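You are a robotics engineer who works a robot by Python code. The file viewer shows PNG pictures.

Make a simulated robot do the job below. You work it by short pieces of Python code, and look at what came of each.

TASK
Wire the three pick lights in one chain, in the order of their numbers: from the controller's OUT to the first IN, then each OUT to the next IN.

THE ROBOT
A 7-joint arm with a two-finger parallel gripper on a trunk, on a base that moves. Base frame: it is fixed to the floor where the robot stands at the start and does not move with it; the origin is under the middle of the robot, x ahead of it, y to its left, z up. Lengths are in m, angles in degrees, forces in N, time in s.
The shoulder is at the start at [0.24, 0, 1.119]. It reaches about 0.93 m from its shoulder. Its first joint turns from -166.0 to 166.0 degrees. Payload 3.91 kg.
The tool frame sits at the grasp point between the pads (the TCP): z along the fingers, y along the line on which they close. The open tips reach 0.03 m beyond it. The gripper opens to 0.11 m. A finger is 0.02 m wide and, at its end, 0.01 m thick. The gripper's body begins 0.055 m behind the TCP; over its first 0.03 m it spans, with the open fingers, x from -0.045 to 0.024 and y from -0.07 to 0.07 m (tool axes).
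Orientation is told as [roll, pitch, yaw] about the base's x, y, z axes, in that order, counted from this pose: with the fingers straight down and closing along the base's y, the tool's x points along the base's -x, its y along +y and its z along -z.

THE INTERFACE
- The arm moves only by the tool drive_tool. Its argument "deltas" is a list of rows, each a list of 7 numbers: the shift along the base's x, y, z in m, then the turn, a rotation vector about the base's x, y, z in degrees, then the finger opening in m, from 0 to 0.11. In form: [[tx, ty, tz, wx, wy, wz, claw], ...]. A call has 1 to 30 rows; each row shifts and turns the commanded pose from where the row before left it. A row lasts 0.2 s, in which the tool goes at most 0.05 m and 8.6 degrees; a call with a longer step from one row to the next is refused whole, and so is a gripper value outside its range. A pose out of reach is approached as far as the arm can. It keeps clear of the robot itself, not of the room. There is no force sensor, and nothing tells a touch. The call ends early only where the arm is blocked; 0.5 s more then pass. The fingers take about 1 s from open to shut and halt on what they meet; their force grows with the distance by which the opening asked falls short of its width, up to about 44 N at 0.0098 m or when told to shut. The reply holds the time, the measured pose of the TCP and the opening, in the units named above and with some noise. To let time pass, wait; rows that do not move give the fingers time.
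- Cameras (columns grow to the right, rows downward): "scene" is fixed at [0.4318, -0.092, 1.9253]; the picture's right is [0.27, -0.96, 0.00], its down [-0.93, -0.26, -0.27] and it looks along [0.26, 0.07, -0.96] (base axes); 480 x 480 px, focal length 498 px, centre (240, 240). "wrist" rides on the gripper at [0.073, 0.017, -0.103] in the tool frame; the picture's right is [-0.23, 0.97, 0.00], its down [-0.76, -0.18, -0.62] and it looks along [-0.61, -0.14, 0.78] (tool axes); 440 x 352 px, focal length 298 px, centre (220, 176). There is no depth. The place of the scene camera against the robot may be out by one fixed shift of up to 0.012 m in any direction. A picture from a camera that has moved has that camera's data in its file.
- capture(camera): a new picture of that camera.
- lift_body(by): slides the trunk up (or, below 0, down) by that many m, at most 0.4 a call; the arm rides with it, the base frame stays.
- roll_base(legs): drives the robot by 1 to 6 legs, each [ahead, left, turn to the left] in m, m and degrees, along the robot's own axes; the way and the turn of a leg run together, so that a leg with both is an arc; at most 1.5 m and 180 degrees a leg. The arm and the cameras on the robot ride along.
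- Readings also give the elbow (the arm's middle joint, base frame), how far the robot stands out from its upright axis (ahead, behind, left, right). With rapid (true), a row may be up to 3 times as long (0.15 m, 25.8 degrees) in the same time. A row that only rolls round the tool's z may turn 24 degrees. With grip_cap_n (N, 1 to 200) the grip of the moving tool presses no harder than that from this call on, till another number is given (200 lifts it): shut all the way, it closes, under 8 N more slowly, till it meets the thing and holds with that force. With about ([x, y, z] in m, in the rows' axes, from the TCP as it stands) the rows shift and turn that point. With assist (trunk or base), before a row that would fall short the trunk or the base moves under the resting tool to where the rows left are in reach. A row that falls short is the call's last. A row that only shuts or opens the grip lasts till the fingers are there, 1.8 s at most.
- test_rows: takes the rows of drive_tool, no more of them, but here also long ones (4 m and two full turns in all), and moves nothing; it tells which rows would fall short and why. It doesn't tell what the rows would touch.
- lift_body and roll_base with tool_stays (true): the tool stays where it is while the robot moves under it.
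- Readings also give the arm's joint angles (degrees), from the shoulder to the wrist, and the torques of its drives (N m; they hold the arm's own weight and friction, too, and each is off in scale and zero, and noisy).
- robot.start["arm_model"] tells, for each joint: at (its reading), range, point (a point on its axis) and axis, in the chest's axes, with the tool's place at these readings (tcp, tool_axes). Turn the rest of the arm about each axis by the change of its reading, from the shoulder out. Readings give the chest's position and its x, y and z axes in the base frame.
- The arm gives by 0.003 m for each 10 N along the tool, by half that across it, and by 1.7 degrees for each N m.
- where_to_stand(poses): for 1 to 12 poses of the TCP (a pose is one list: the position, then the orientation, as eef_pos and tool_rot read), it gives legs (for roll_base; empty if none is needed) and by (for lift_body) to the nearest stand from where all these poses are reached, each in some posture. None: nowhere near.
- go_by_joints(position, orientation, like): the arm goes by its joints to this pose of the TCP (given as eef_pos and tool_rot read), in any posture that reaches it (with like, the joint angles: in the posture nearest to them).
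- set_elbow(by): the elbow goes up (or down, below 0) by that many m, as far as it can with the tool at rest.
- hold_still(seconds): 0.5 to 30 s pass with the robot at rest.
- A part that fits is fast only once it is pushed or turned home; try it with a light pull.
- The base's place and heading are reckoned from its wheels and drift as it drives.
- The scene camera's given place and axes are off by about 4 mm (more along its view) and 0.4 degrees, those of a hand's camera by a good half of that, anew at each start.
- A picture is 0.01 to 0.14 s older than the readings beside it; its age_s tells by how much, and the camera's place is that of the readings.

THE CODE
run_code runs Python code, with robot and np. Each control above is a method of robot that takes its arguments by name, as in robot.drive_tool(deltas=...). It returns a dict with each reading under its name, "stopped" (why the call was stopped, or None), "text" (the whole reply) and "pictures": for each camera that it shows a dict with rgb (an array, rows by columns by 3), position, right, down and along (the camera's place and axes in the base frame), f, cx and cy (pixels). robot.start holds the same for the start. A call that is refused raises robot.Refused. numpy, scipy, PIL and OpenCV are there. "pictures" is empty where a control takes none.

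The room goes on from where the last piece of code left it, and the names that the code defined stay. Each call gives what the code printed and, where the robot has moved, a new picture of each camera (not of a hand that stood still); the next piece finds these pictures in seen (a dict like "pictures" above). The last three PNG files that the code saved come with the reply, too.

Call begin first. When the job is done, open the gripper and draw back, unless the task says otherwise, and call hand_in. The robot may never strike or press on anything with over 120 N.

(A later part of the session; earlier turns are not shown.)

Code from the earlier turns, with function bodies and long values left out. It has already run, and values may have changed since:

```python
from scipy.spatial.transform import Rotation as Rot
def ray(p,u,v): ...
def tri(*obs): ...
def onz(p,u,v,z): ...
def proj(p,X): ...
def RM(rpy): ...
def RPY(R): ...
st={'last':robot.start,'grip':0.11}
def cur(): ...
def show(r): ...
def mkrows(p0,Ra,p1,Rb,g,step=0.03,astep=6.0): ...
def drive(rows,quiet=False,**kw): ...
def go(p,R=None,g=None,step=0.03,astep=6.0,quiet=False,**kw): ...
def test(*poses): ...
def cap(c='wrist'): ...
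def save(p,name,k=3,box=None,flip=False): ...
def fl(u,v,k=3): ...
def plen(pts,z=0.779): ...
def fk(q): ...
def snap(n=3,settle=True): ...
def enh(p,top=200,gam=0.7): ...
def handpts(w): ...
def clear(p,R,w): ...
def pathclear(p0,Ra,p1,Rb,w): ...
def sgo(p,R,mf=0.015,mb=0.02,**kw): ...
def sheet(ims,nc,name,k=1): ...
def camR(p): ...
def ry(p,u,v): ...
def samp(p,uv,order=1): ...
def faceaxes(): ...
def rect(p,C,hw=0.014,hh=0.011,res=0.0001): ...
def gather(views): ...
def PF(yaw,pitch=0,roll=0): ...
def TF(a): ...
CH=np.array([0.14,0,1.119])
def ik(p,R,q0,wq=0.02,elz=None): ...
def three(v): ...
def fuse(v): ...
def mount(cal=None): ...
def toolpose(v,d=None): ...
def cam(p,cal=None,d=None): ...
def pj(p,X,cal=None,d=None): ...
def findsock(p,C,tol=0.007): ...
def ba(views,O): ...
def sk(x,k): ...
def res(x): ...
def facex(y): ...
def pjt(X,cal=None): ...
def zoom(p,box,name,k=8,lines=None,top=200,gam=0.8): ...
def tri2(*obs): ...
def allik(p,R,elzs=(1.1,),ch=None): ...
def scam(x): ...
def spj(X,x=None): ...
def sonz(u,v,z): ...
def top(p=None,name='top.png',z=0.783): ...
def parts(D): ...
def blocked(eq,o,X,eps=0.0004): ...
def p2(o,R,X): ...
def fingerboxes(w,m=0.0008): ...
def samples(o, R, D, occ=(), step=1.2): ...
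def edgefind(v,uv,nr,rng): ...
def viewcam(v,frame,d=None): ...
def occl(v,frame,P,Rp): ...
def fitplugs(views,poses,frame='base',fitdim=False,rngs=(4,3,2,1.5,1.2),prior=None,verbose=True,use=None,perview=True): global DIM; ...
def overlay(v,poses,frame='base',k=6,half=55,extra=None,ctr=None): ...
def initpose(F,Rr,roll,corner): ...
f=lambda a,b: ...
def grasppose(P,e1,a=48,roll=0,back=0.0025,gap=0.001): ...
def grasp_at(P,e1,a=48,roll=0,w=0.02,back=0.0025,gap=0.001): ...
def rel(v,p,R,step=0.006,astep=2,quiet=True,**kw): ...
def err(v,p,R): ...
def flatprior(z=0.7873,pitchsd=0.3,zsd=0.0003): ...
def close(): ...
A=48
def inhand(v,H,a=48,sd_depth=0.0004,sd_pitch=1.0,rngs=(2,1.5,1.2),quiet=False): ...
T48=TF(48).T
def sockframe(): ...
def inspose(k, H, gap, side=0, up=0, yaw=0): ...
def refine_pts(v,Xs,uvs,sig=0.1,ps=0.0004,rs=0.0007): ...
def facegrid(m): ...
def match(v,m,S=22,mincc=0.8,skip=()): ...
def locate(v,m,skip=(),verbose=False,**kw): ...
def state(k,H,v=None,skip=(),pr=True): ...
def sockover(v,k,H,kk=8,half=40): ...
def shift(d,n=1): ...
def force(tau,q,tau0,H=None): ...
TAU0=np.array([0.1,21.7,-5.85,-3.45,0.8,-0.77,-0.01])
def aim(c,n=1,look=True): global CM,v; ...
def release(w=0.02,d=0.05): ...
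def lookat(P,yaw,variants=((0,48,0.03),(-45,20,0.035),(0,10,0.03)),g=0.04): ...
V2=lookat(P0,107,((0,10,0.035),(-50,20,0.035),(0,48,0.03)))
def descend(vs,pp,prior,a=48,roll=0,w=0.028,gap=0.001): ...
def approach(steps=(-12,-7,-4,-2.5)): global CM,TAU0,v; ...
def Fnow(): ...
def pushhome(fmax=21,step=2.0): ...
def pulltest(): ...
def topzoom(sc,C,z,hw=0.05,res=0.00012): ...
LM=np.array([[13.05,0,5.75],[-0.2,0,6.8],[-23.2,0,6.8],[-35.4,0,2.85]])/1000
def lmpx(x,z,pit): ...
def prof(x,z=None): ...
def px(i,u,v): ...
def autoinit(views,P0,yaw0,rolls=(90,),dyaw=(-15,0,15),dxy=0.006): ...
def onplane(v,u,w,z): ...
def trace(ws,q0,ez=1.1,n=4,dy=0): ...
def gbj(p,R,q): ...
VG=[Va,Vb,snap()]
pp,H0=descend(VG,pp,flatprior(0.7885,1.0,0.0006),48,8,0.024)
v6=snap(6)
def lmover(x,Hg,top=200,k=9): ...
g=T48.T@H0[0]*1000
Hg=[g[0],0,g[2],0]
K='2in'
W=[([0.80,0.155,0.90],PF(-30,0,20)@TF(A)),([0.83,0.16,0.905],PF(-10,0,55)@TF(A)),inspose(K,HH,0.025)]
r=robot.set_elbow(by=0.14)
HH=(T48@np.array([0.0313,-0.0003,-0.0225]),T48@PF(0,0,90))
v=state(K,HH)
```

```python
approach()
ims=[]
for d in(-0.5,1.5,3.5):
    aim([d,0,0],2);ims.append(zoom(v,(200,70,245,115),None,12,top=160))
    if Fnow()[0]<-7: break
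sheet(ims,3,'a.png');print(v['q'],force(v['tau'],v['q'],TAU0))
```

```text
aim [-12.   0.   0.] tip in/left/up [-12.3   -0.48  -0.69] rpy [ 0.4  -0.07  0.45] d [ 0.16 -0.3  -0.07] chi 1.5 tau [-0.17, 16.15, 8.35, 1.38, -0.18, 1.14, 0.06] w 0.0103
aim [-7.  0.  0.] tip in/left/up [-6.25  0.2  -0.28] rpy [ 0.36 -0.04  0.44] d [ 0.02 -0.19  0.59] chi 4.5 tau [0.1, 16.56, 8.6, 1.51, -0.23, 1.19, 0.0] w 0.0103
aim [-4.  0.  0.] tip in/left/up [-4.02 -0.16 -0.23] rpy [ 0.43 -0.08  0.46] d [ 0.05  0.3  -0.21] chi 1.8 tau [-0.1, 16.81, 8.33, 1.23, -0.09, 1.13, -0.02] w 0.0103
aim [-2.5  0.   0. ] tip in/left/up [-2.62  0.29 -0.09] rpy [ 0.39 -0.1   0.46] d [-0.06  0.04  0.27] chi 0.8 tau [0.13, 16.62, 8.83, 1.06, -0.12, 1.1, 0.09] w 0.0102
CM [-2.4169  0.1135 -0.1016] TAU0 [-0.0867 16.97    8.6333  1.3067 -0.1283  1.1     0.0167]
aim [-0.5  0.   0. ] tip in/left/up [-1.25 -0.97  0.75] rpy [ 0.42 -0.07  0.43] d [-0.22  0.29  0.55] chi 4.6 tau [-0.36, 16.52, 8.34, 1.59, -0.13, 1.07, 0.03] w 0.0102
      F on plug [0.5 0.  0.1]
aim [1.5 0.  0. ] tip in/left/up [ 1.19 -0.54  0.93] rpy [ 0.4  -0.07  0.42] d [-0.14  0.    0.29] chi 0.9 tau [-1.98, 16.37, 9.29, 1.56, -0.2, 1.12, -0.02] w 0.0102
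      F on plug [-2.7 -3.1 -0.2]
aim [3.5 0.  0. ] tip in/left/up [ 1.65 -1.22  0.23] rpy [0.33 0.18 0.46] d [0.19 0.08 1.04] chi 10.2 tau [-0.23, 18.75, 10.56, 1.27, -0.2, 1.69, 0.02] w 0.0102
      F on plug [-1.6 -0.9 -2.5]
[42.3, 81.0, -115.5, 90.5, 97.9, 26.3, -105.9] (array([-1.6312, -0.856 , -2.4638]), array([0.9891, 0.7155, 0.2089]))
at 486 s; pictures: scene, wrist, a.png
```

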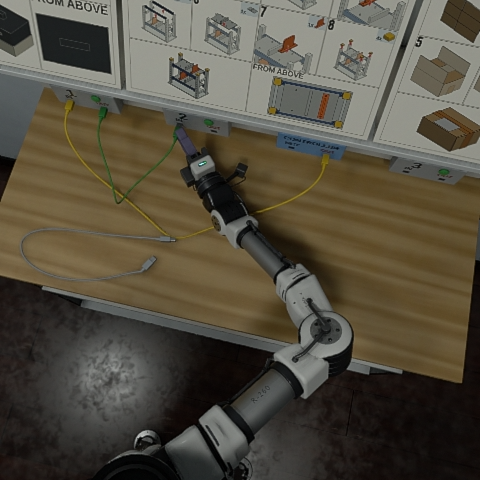

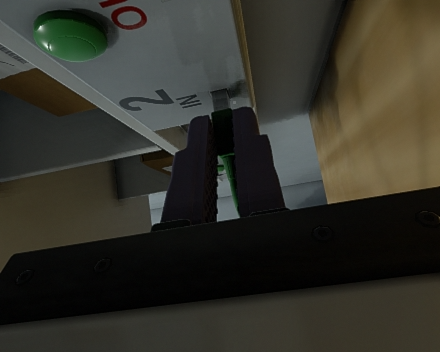

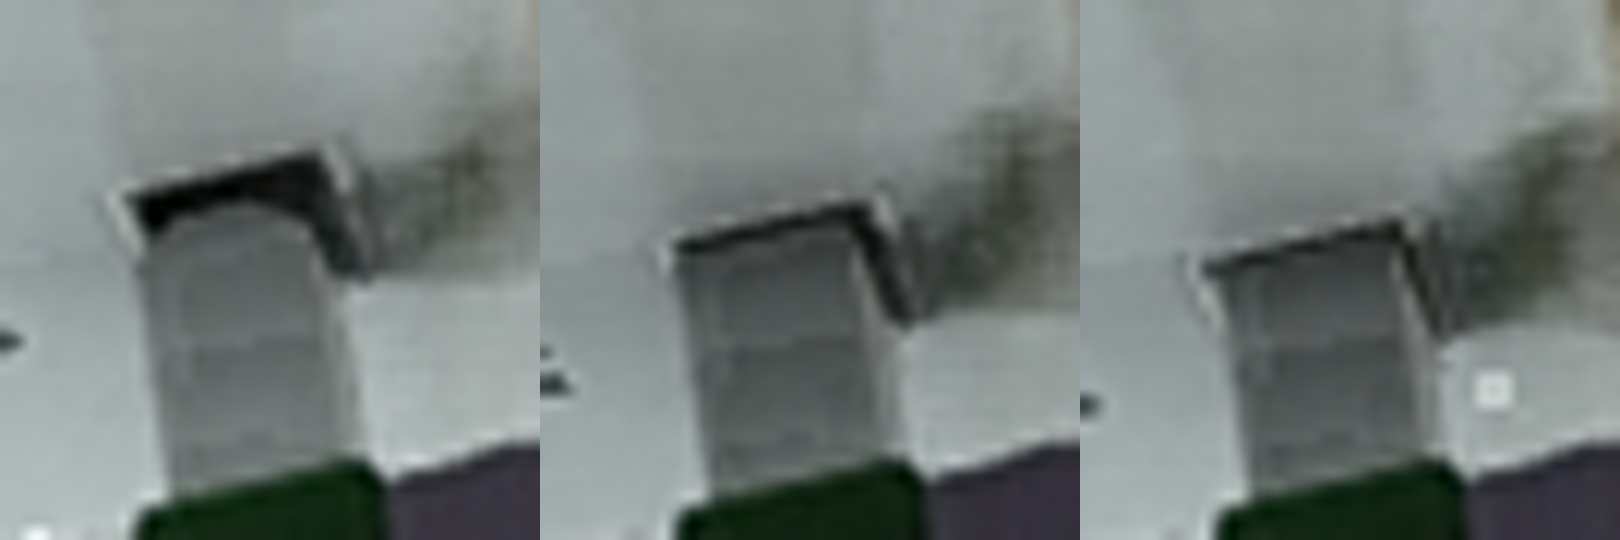

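```python
aim([5.0,-1.3,-0.5],2)
if pushhome(fmax=20) and v['tip'][0]>0.0115: pulltest()
```

```text
aim [ 5.  -1.3 -0.5] tip in/left/up [ 3.39 -1.38  0.21] rpy [ 0.25 -0.04  0.54] d [ 0.26 -0.04  0.62] chi 3.7 tau [-0.25, 17.65, 10.07, 1.26, -0.07, 1.6, -0.04] w 0.0102
      F on plug [-1.9 -0.6 -1.8]
aim [ 7.     -1.3878 -0.7742] tip in/left/up [ 4.11 -1.47  0.18] rpy [0.34 0.05 0.55] d [-0.25  0.13  0.23] chi 1.1 tau [-0.2, 18.2, 9.75, 0.37, 0.06, 1.51, 0.04] w 0.0102
      F on plug [-3.7 -0.6 -1.1]
aim [ 9.     -1.4767 -0.9447] tip in/left/up [ 6.35 -1.53  0.17] rpy [0.31 0.04 0.73] d [0.23 0.17 0.01] chi 1.5 tau [0.73, 18.56, 9.94, -0.36, 0.01, 1.6, 0.01] w 0.0102
      F on plug [-2.9  0.6 -1.5]
aim [11.     -1.3845 -1.1736] tip in/left/up [ 7.19 -1.47  0.17] rpy [0.24 0.01 0.6 ] d [-0.23  0.09  0.69] chi 4.2 tau [0.68, 18.85, 10.95, -1.59, 0.27, 1.64, -0.02] w 0.0102
      F on plug [-8.2 -1.  -1.2]
aim [13.     -1.529  -1.3478] tip in/left/up [ 8.07 -1.65 -0.01] rpy [ 0.29 -0.24  0.65] d [-0.52 -0.02  0.62] chi 4.2 tau [0.76, 18.43, 10.03, -2.33, 0.5, 1.33, 0.11] w 0.0102
      F on plug [-10.   -0.8   0.4]
aim [15.     -1.6459 -1.2826] tip in/left/up [11.02 -1.55  0.11] rpy [ 0.34 -0.03  0.71] d [-0.04 -0.22  0.62] chi 2.8 tau [0.7, 18.49, 11.39, -1.8, 0.41, 1.61, -0.08] w 0.0102
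      F on plug [-10.2  -1.6  -1. ]
aim [17.     -1.8877 -1.4269] tip in/left/up [12.56 -1.4   0.16] rpy [ 0.26 -0.02  0.77] d [-0.14 -0.04  0.25] chi 0.6 tau [0.77, 18.7, 11.03, -1.9, 0.42, 1.7, 0.0] w 0.0102
      F on plug [-9.4 -0.8 -1.3]
aim [19.     -1.8877 -1.4269] tip in/left/up [12.75 -1.48  0.17] rpy [ 0.28 -0.16  0.83] d [-0.36  0.1   0.09] chi 1.0 tau [0.67, 19.3, 10.5, -3.24, 0.51, 1.34, 0.0] w 0.0102
      F on plug [-12.   -1.4   0.3]
aim [21.     -1.8877 -1.4269] tip in/left/up [12.71 -1.51  0.01] rpy [ 0.42 -0.14  1.08] d [-0.36 -0.15  0.73] chi 4.4 tau [2.1, 19.92, 11.35, -5.14, 0.95, 1.42, 0.08] w 0.0102
      F on plug [-16.8  -0.7   0.5]
aim [23.     -1.8877 -1.4269] tip in/left/up [12.61 -1.84 -0.07] rpy [ 0.43 -0.13  1.1 ] d [-0.55 -0.12  0.84] chi 6.5 tau [1.52, 19.99, 11.68, -5.4, 1.08, 1.4, -0.06] w 0.0102
      F on plug [-19.4  -2.    0.7]
aim [25.     -1.8877 -1.4269] tip in/left/up [12.81 -1.52 -0.03] rpy [ 0.39 -0.15  1.4 ] d [-1.02 -0.22  1.55] chi 22.5 tau [1.86, 21.04, 12.36, -8.52, 1.6, 1.24, 0.0] w 0.0102
      F on plug [-27.4  -3.    1.8]
aim [13.8135 -1.8877 -1.4269] tip in/left/up [12.7  -1.8   0.01] rpy [ 0.22 -0.02  0.44] d [-0.07 -0.08  0.28] chi 0.6 tau [0.15, 18.05, 9.47, 0.24, 0.03, 1.56, -0.05] w 0.0102
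      F on plug [-2.3  0.4 -1.4]
aim [12.6135 -1.8877 -1.4269] tip in/left/up [12.56 -2.01 -0.07] rpy [0.27 0.   0.34] d [-0.31 -0.    0.32] chi 1.2 tau [1.39, 17.63, 8.68, 0.44, -0.03, 1.42, 0.02] w 0.0102
      F on plug [ 1.1  2.6 -1. ]
aim [11.4135 -1.8877 -1.4269] tip in/left/up [12.59 -1.89 -0.02] rpy [ 0.32 -0.04  0.29] d [ 0.13 -0.23  0.47] chi 1.9 tau [1.78, 17.5, 7.95, 1.14, -0.1, 1.32, 0.02] w 0.0102
      F on plug [ 4.   3.9 -0.8]
depth before/after pull 12.81 12.59
aim [16.8135 -1.8877 -1.4269] tip in/left/up [12.54 -2.22 -0.16] rpy [ 0.41 -0.22  0.67] d [-0.76  0.02  0.69] chi 6.8 tau [2.13, 18.69, 8.98, -2.63, 0.42, 0.96, 0.04] w 0.0102
      F on plug [-7.1  1.3  1.5]
aim [13.6135 -1.8877 -1.4269] tip in/left/up [12.75 -1.65  0.06] rpy [ 0.44 -0.18  0.41] d [-0.26 -0.05  0.38] chi 1.4 tau [1.96, 16.91, 7.2, 0.0, 0.18, 0.88, -0.05] w 0.0102
      F on plug [0.7 3.5 1.5]
at 505 s; pictures: scene, wrist, a.png
```

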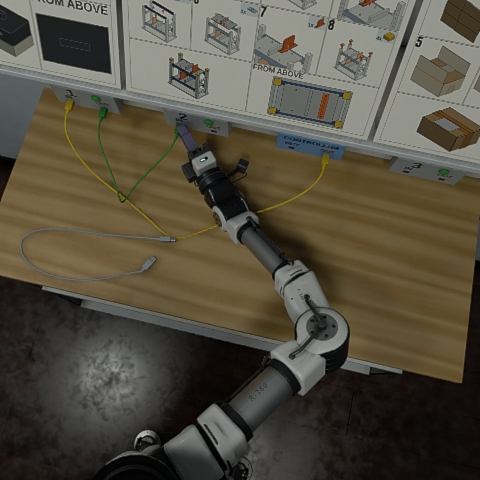

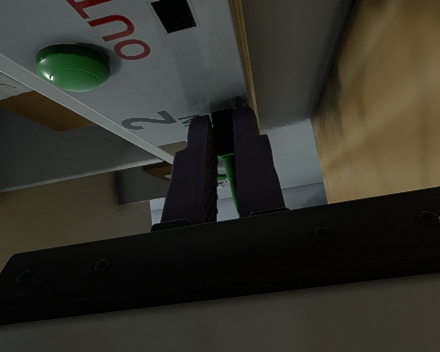

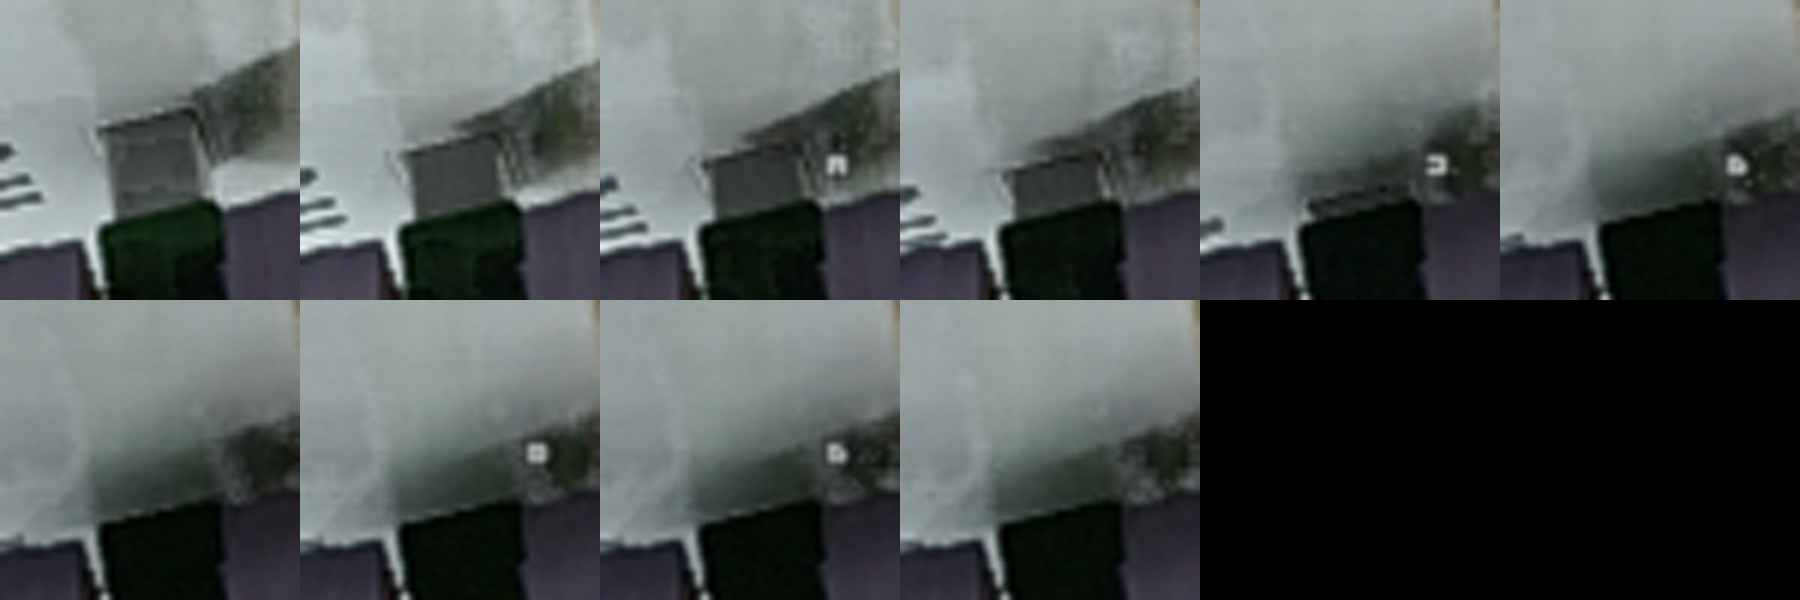

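```python
aim([13.2,-1.3,-0.9],2)
a,b=release(0.02)
sheet([zoom(x,(140,20,300,180),None,5,top=140) for x in(a,b)],2,'a.png')
p0,Ra=cur();sgo([0.80,0.09,0.97],Ra)
q0=np.array(st['last']['joint angles'])
q1,e,el=ik(np.array([0.70,0.16,0.92]),RM([0,0,95]),np.array([30,85,-95,105,85,-90,-30.]),wq=0.002,elz=1.1);print(q1,e)
def jpath(q0,q1,n=None):
    n=n or int(np.abs(q1-q0).max()/4)+1
    ch=np.array([CH[0],CH[1],st['last']['chest position'][2]]);Ps=[fk(q0+(q1-q0)*t)[:2] for t in np.linspace(0,1,n+1)]
    rows=[[*map(float,b[0]-a[0]),*map(float,Rot.from_matrix(b[1]@a[1].T).as_rotvec(degrees=True)),st['grip']] for a,b in zip(Ps[:-1],Ps[1:])]
    for p,R in Ps[::4]: print((p+ch).round(3),np.round(clear(p+ch,R,st['grip']),3))
    return rows
rows=jpath(q0,q1);print(len(rows),robot.test_rows(deltas=rows[:30])['text'])
```

```text
aim [13.2 -1.3 -0.9] tip in/left/up [12.64 -1.82 -0.01] rpy [ 0.32 -0.05  0.39] d [-0.31 -0.    0.32] chi 1.3 tau [2.05, 18.15, 7.98, -0.27, 0.14, 1.19, 0.0] w 0.0102
      F on plug [0.2 3.5 0.2]
t 509.3 pos [0.8704, 0.1305, 0.8942] rot [-90.2, -0.2, 134.5] w 0.0202 stop None
   q [48.7, 81.0, -116.7, 95.2, 93.3, 26.4, -104.0] tau [-0.25, 15.87, 8.17, 1.22, -0.23, 1.23, 0.05] elbow [0.4955, -0.245, 1.0556] chest [0.1397, -0.0005, 1.1263]
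t 511.1 pos [0.7996, 0.0871, 0.9699] rot [-90.1, -0.2, 134.5] w 0.0202 stop None
   q [63.1, 90.6, -113.6, 115.8, 105.4, 23.8, -113.4] tau [-0.05, 13.78, 8.24, 1.09, -0.23, 0.92, 0.04] elbow [0.4317, -0.3051, 1.1091] chest [0.1405, -0.0004, 1.1184]
[ 33.9677  86.6371 -86.6162 106.5707  87.7358 -94.198  -22.5884] 1.4696583249309744e-05
[0.8   0.088 0.972] [0.11  0.093]
[0.788 0.135 0.952] [0.118 0.098]
[0.772 0.169 0.932] [0.12  0.102]
[0.754 0.19  0.915] [0.099 0.103]
[0.738 0.198 0.902] [0.085 0.099]
[0.723 0.195 0.896] [0.08  0.092]
[0.712 0.185 0.898] [0.084 0.088]
[0.704 0.169 0.91 ] [0.098 0.092]
30 every row is in reach
at 511 s; pictures: scene, wrist, a.png
```

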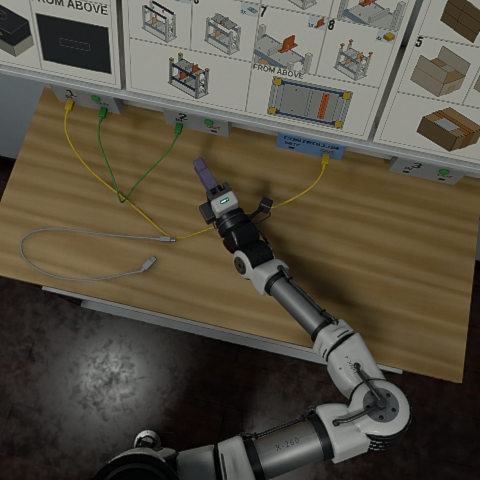

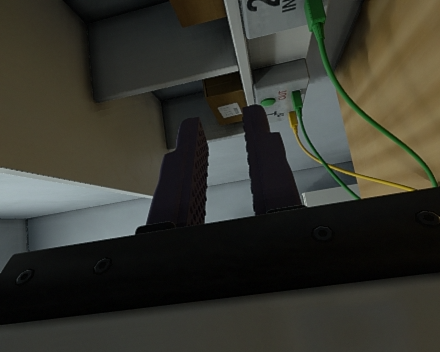

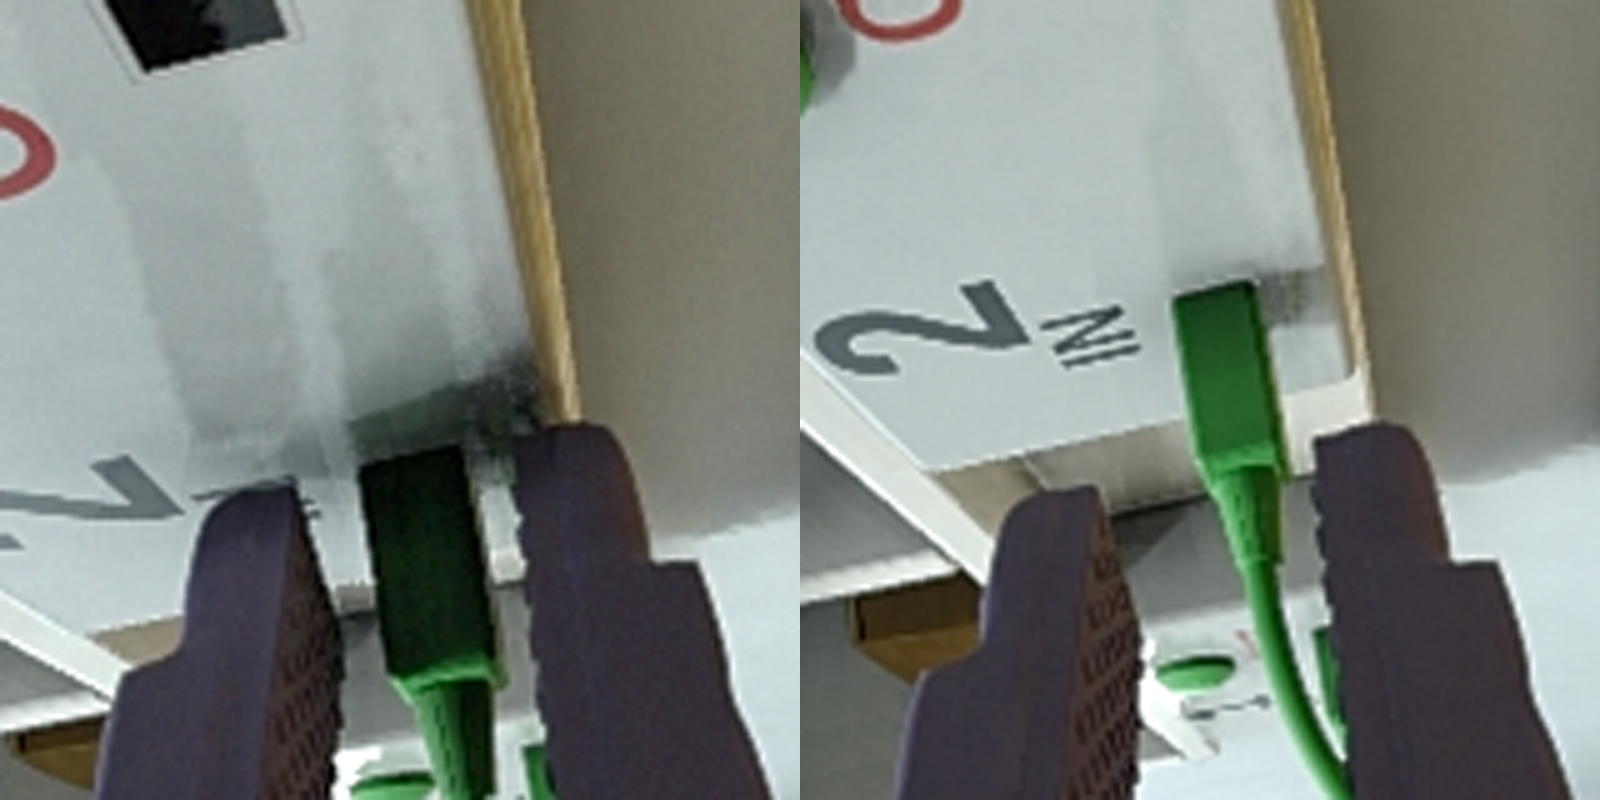

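```python
r=drive(rows)
st['grip']=0.05
sgo([0.69,0.185,0.845],[0,0,100]);Va=snap()
save(enh(Va),'a.png',3)
```

```text
t 517.7 pos [0.6987, 0.1629, 0.9181] rot [0.0, 0.2, 95.3] w 0.0202 stop None
   q [29.2, 115.1, -110.0, 106.4, 110.5, -65.5, -27.2] tau [-0.93, 14.97, 6.3, -2.61, 0.04, -0.06, -0.06] elbow [0.5422, -0.1318, 1.2624] chest [0.1392, 0.0014, 1.119]
t 518.7 pos [0.6918, 0.1856, 0.8425] rot [0.4, -0.1, 99.8] w 0.0503 stop None
   q [25.3, 104.6, -112.9, 105.0, 99.7, -64.6, -25.5] tau [-0.12, 16.43, 7.69, -1.22, 0.09, -0.02, 0.06] elbow [0.5757, -0.1195, 1.1952] chest [0.139, 0.0014, 1.1192]
at 519 s; pictures: scene, wrist, a.png
```

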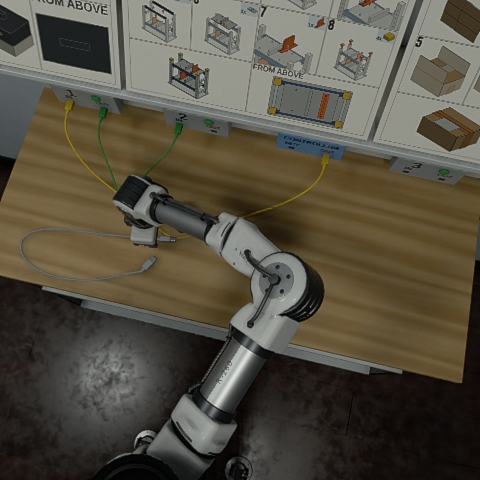

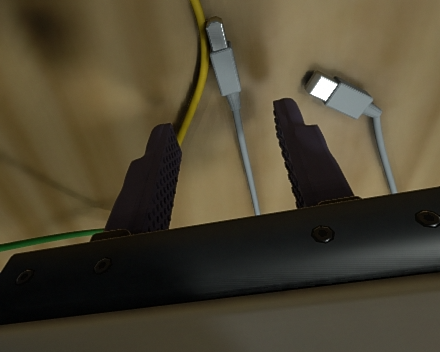

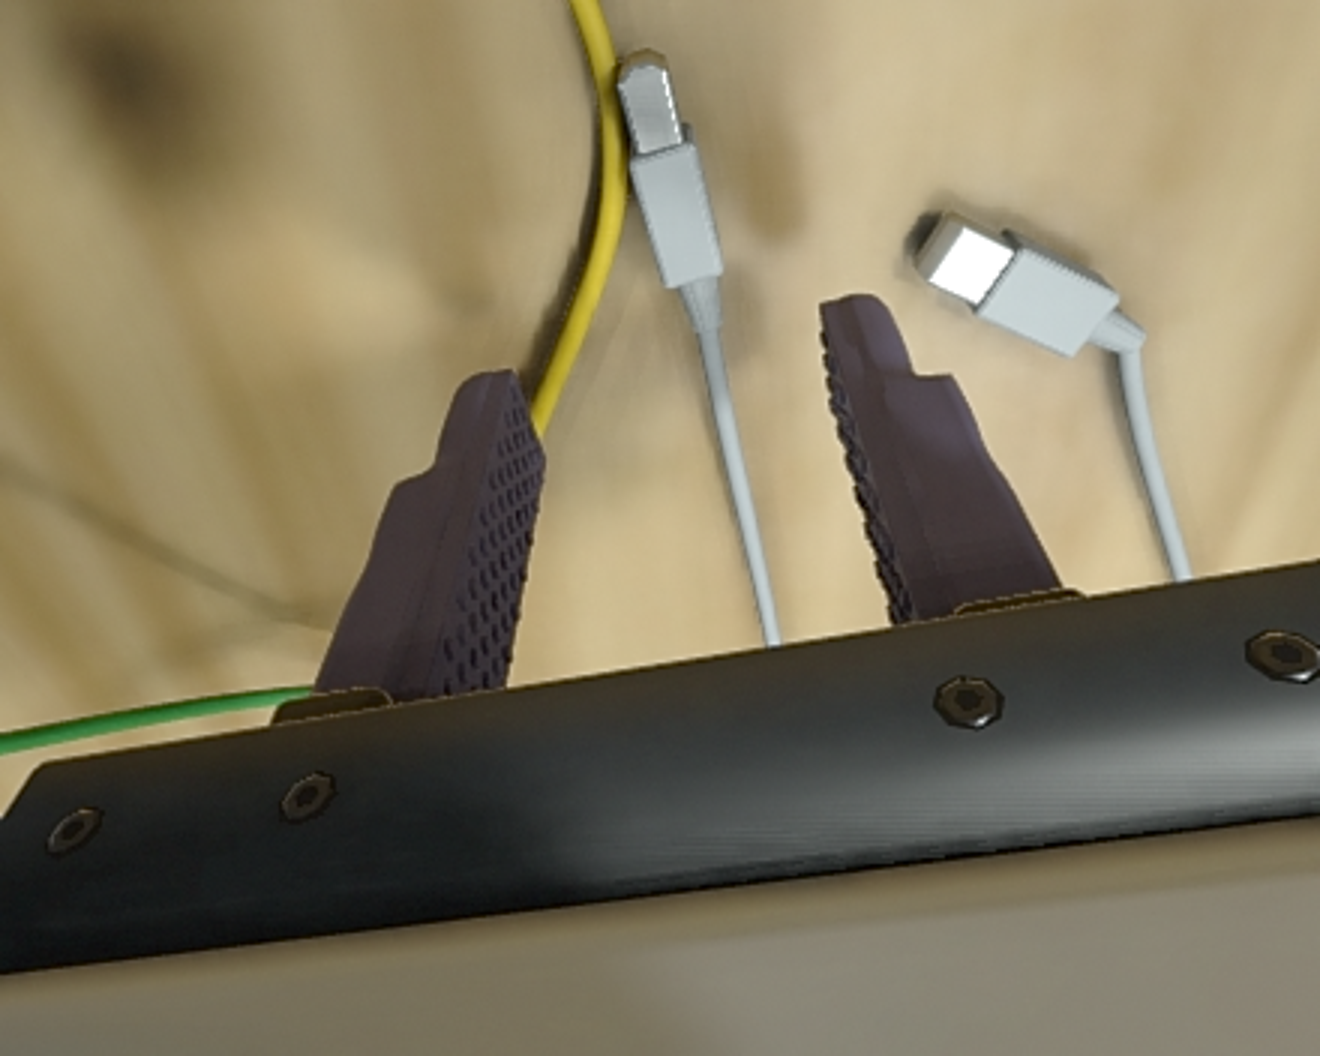

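```python
c1=onplane(Va,714/3,380/3,0.786);c2=onplane(Va,738/3,500/3,0.785);Fp=onplane(Va,662/3,152/3,0.794);print(c1,c2,Fp,onplane(Va,545/3,420/3,0.787),onplane(Va,935/3,240/3,0.786))
c=(c1+c2)/2;yw=np.degrees(np.arctan2(*(c2-c1)[1::-1]));print(c,yw)
st['grip']=0.018
sgo([c[0],c[1],0.83],[0,0,yw],quiet=True,mf=0.01);v=snap()
rel(v,np.array([c[0],c[1],0.8115]),RM([0,0,yw]));a=snap()
st['grip']=0.0;drive([[0,0,0,0,0,0,0.0]],grip_cap_n=15);b=snap(1)
sheet([enh(x)[0:240,80:360] for x in(a,b)],2,'a.png',3)
```

```text
[0.6836 0.1997 0.786 ] [0.6787 0.2315 0.785 ] [0.6918 0.152  0.794 ] [0.7193 0.2065 0.787 ] [0.6423 0.1728 0.786 ]
[0.6812 0.2156 0.7855] 98.80375299608664
t 524.0 pos [0.6815, 0.2124, 0.8138] rot [-0.3, -0.1, 98.4] w 0.0039 stop None
   q [20.9, 101.7, -115.4, 103.6, 96.2, -62.6, -19.9] tau [0.26, 16.57, 7.4, -0.86, -0.01, 0.01, 0.05] elbow [0.5834, -0.0973, 1.179] chest [0.1399, -0.0001, 1.1202]
at 525 s; pictures: scene, wrist, a.png
```

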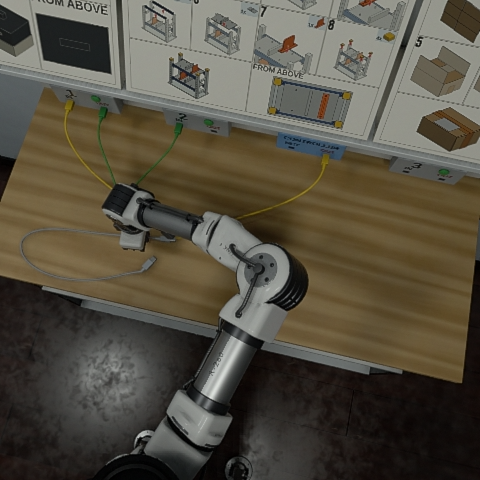

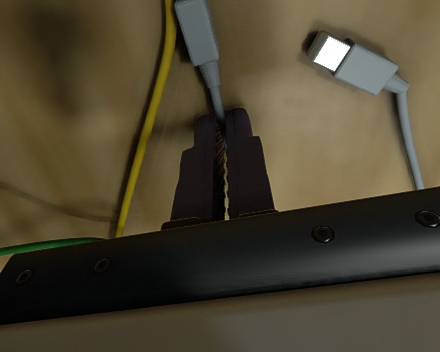

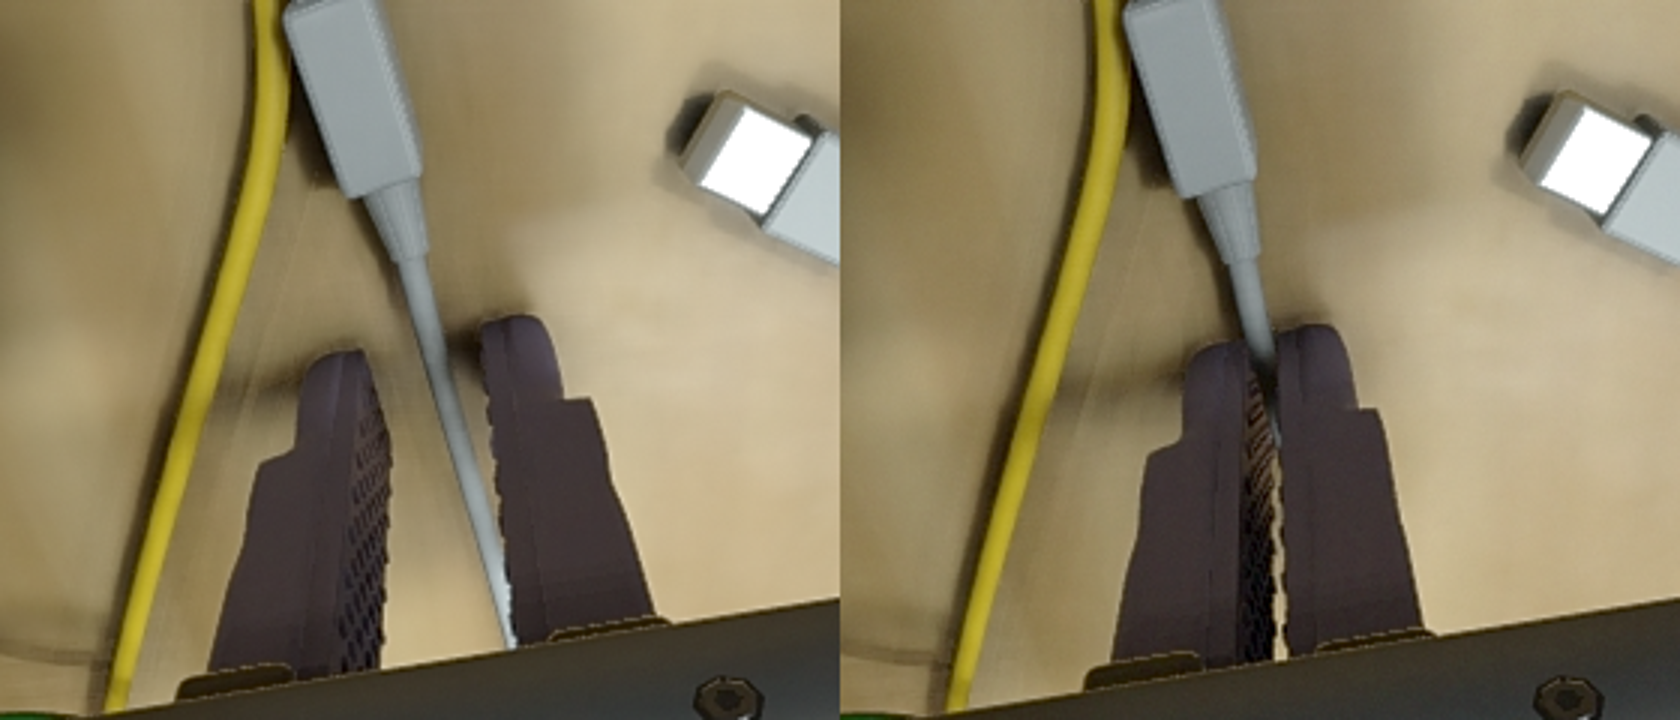

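```python
drive([[-0.004,0,0.0004,0,0,0,0]]*3+[[0,-0.008,0,0,0,0,0]]*10,quiet=True)
drive([[0,0,-0.0012,0,0,0,0]],quiet=True)
st['grip']=0.016;drive([[0,0,0,0,0,0,0.016]],quiet=True)
drive([[0,0,0.012,0,0,0,0.016]]*3,quiet=True)
P0=np.array([0.679,0.073,0.7873])
VY=lookat(P0,-81,((0,10,0.035),(50,15,0.035),(0,48,0.035)),g=0.05)
sheet([overlay(x,[(P0,PF(-81,0,90))],k=5) for x in VY],3,'a.png')
```

```text
[33.6, 109.2, -115.4, 113.5, 94.5, -68.9, -24.0] [0.546, -0.1669, 1.2256]
[39.2, 108.0, -113.6, 123.9, 78.1, -67.1, -62.4] [0.5282, -0.1925, 1.2171]
[10.4, 102.8, -122.5, 102.7, 87.4, -103.1, -10.7] [0.5942, -0.0367, 1.1813]
at 537 s; pictures: scene, wrist, a.png
```

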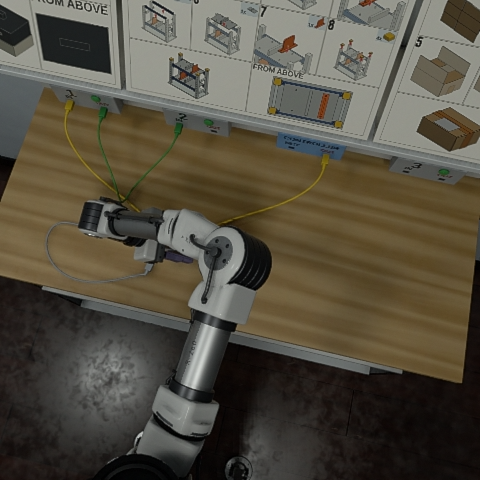

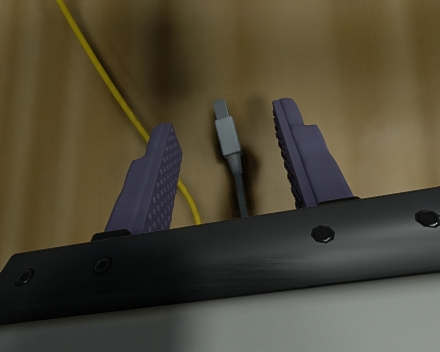

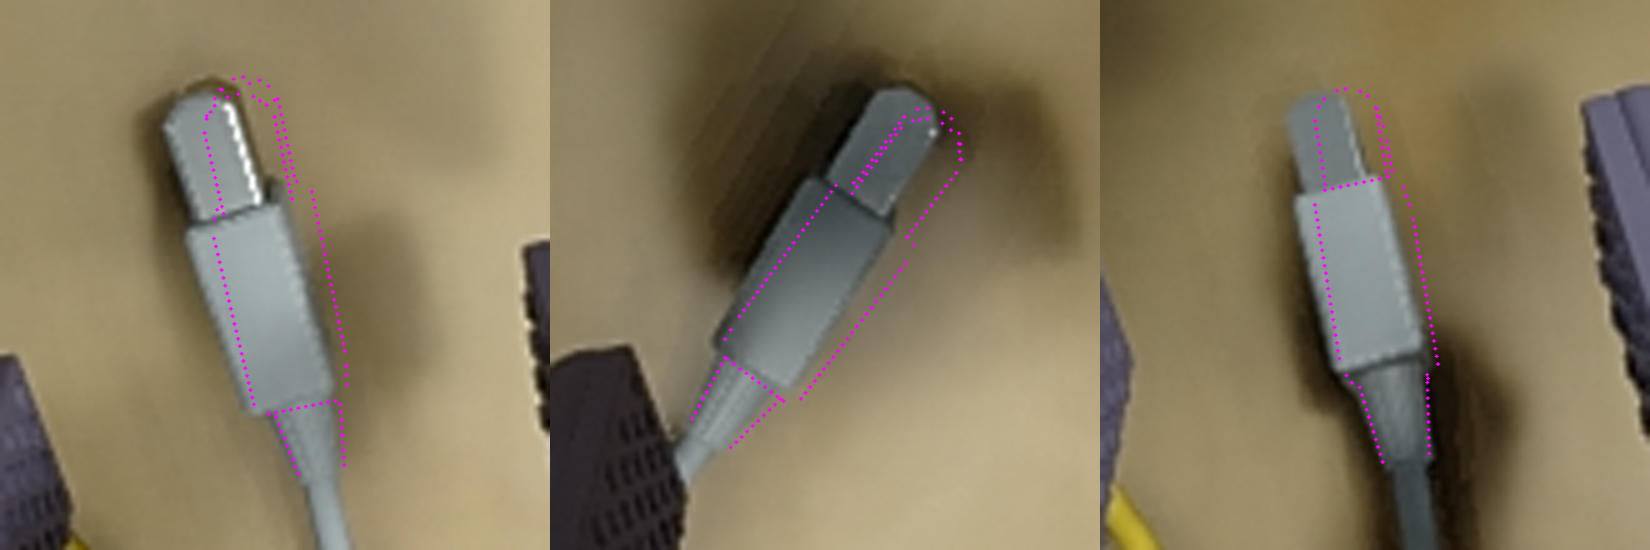

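```python
pp=autoinit(VY,P0+[0.002,0,0],-77,rolls=(90,),dyaw=(-4,4),dxy=0.0024)
pp=fitplugs(VY,pp,rngs=(2,1.5,1.2))
pr=lambda ps:np.r_[flatprior()(ps),np.degrees(ps[0][1][2,2])/1.0]
pp,H0=descend(VY,pp,pr,48,0,0.026)
sheet([overlay(x,pp,k=4) for x in VY],3,'b.png')
close();drive([[0,0,0.01,0,0,0,0.0]]*3,quiet=True);v6=snap(6)
g=T48.T@H0[0]*1000;Hg=[g[0],0,g[2],0];print(Hg)
sheet([lmover(x,Hg,170) for x in(VY[-1],v6)],2,'a.png')
```

```text
[(np.float64(110.9), 90)]
P [682.3711  72.889  786.5462] rpy [ 91.    0.2 -76.3] sd [0.24 0.26 0.77] [1.01 0.42 0.18]
cost 32.2 n 52.0
P [682.0962  73.1118 787.4612] rpy [ 89.1   0.1 -76.1] sd [0.19 0.2  0.26] [0.29 0.27 0.12]
cost 77.0 n 105.2
err mm [ 1.05 -0.24  0.06] deg [-0.18 -0.05  0.11]
H grasp axes [ 30.74  -1.12 -21.2 ] [89.   0.2  0.1] [-0.02, 17.66, 5.59, -0.29, -0.09, -0.84, -0.07] [10.0, 99.8, -126.4, 102.9, 81.2, -99.6, -12.1]
t 542.5 pos [0.6758, 0.104, 0.8084] rot [0.2, 48.2, 103.4] w 0.0105 stop None
   q [10.0, 99.7, -126.3, 102.6, 81.5, -99.7, -12.0] tau [-0.11, 17.37, 5.49, -0.93, -0.1, -0.7, 0.05] elbow [0.5981, -0.0339, 1.1642] chest [0.1397, 0.0005, 1.1223]
[np.float64(30.743001920247927), 0, np.float64(-21.199596861507594), 0]
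at 544 s; pictures: scene, wrist, b.png, a.png
```

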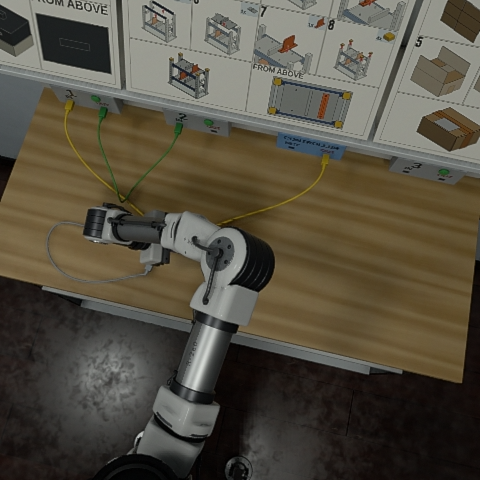

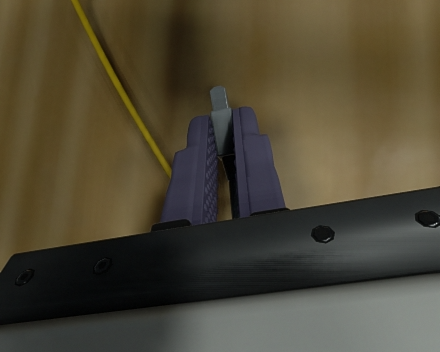

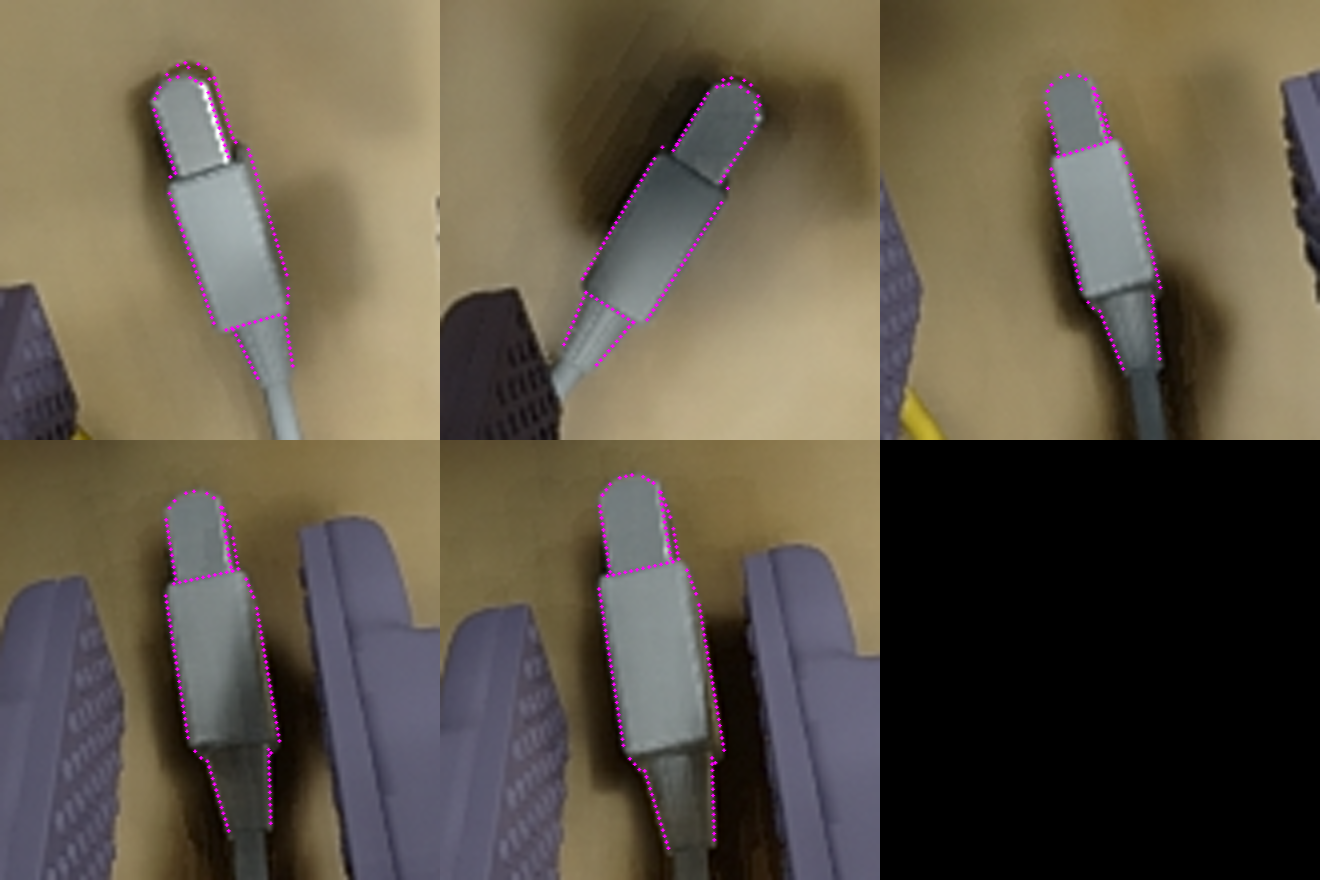

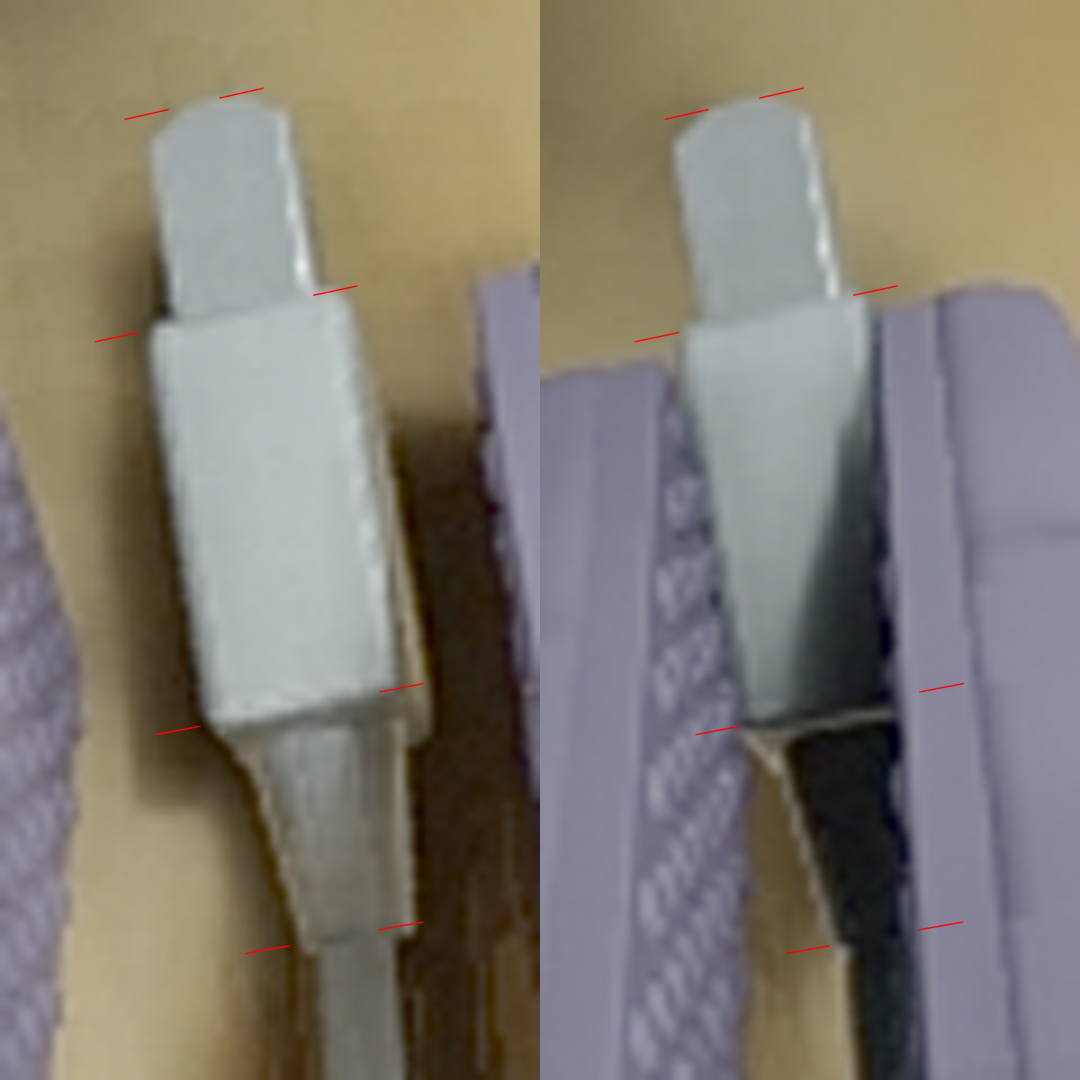

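```python
HH=(T48@np.array([0.031,-0.0001,-0.0216]),T48@PF(0,0,90));h=inhand(v6,HH);K='2out'
W=[([0.74,0.06,0.89],PF(-60,0,0)@TF(A)),([0.81,0.05,0.905],PF(-30,0,20)@TF(A)),([0.84,0.07,0.905],PF(-10,0,50)@TF(A)),([0.855,0.08,0.90],PF(-3,0,70)@TF(A)),inspose(K,HH,0.025)]
test(*W,inspose(K,HH,-0.022))
ims=[]
for p,R in W:
    sgo(p,R,step=0.012,astep=3)
    if st['last']['elbow'][2]<1.1:
        r=robot.set_elbow(by=float(1.14-st['last']['elbow'][2]));st['last']=r;show(r)
    ims.append(cap('scene')['rgb'][80:330,20:360])
v=state(K,HH);h=inhand(v,HH);sheet(ims,3,'a.png',1);top()
```

```text
in hand (grasp axes) P [ 31.25  -0.17 -21.69] tip [ 44.3   -0.06 -21.59] rpy [90.   -0.41  0.49]
every row is in reach
t 546.2 pos [0.7402, 0.0596, 0.8893] rot [0.0, 47.8, 120.4] w 0.0105 stop None
   q [20.9, 110.7, -121.3, 109.3, 72.7, -93.8, -33.1] tau [-1.0, 15.7, 5.89, -2.38, -0.49, -0.79, -0.01] elbow [0.572, -0.0947, 1.2279] chest [0.1399, 0.0006, 1.1179]
t 548.9 pos [0.811, 0.0516, 0.9038] rot [-28.3, 44.5, 129.4] w 0.0105 stop None
   q [40.4, 106.8, -115.3, 117.7, 37.9, -68.5, -42.6] tau [-0.21, 15.11, 6.8, -0.88, -0.83, -0.39, 0.12] elbow [0.5282, -0.2014, 1.2086] chest [0.1405, -0.0009, 1.1206]
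t 552.0 pos [0.839, 0.0692, 0.9061] rot [-60.7, 28.4, 129.7] w 0.0105 stop None
   q [56.6, 90.9, -110.1, 114.6, 10.7, -32.5, -36.9] tau [0.14, 14.69, 8.52, 1.6, -0.69, 0.02, 0.0] elbow [0.4669, -0.2828, 1.1155] chest [0.1405, -0.0007, 1.1202]
t 554.0 pos [0.8553, 0.0781, 0.8999] rot [-76.4, 14.8, 130.6] w 0.0105 stop None
   q [61.1, 74.2, -104.4, 106.1, 2.6, -11.9, -34.8] tau [0.11, 14.58, 9.2, 2.86, -0.25, 0.28, -0.09] elbow [0.4362, -0.2838, 1.0143] chest [0.1405, -0.0008, 1.1202]
t 555.8 pos [0.8546, 0.0788, 0.8999] rot [-76.4, 14.8, 130.6] w 0.0104 stop None
   q [52.0, 94.4, -121.6, 105.5, -51.4, -23.8, 38.2] tau [-0.25, 16.57, 8.58, 0.4, -0.3, -1.03, 0.05] elbow [0.4851, -0.2624, 1.1373] chest [0.1402, -0.001, 1.1278]
t 557.6 pos [0.8695, 0.0877, 0.8935] rot [-90.0, -0.1, 134.2] w 0.0104 stop None
   q [55.1, 77.5, -113.6, 94.8, -102.8, -21.8, 87.6] tau [-0.16, 15.73, 9.2, 2.26, 0.08, -1.11, 0.05] elbow [0.4647, -0.2685, 1.0362] chest [0.1404, -0.001, 1.1281]
t 558.9 pos [0.8696, 0.0876, 0.8934] rot [-89.9, -0.1, 134.1] w 0.0104 stop None
   q [44.3, 93.2, -131.5, 94.0, -83.3, -41.7, 85.7] tau [0.21, 17.72, 7.66, -0.06, -0.01, -1.1, -0.03] elbow [0.5169, -0.2337, 1.1359] chest [0.1405, 0.0, 1.1355]
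tip in/left/up [-25.22   0.93  -0.57] rpy [0.04 0.11 0.17] d [ 0.28 -0.21  0.02] chi 1.6 tau [0.95, 17.48, 7.47, -0.17, -0.08, -1.18, 0.06] w 0.0104
in hand (grasp axes) P [ 30.89  -0.27 -21.65] tip [ 43.94  -0.31 -21.62] rpy [89.95 -0.1  -0.16]
at 559 s; pictures: scene, wrist, a.png, top.png
```

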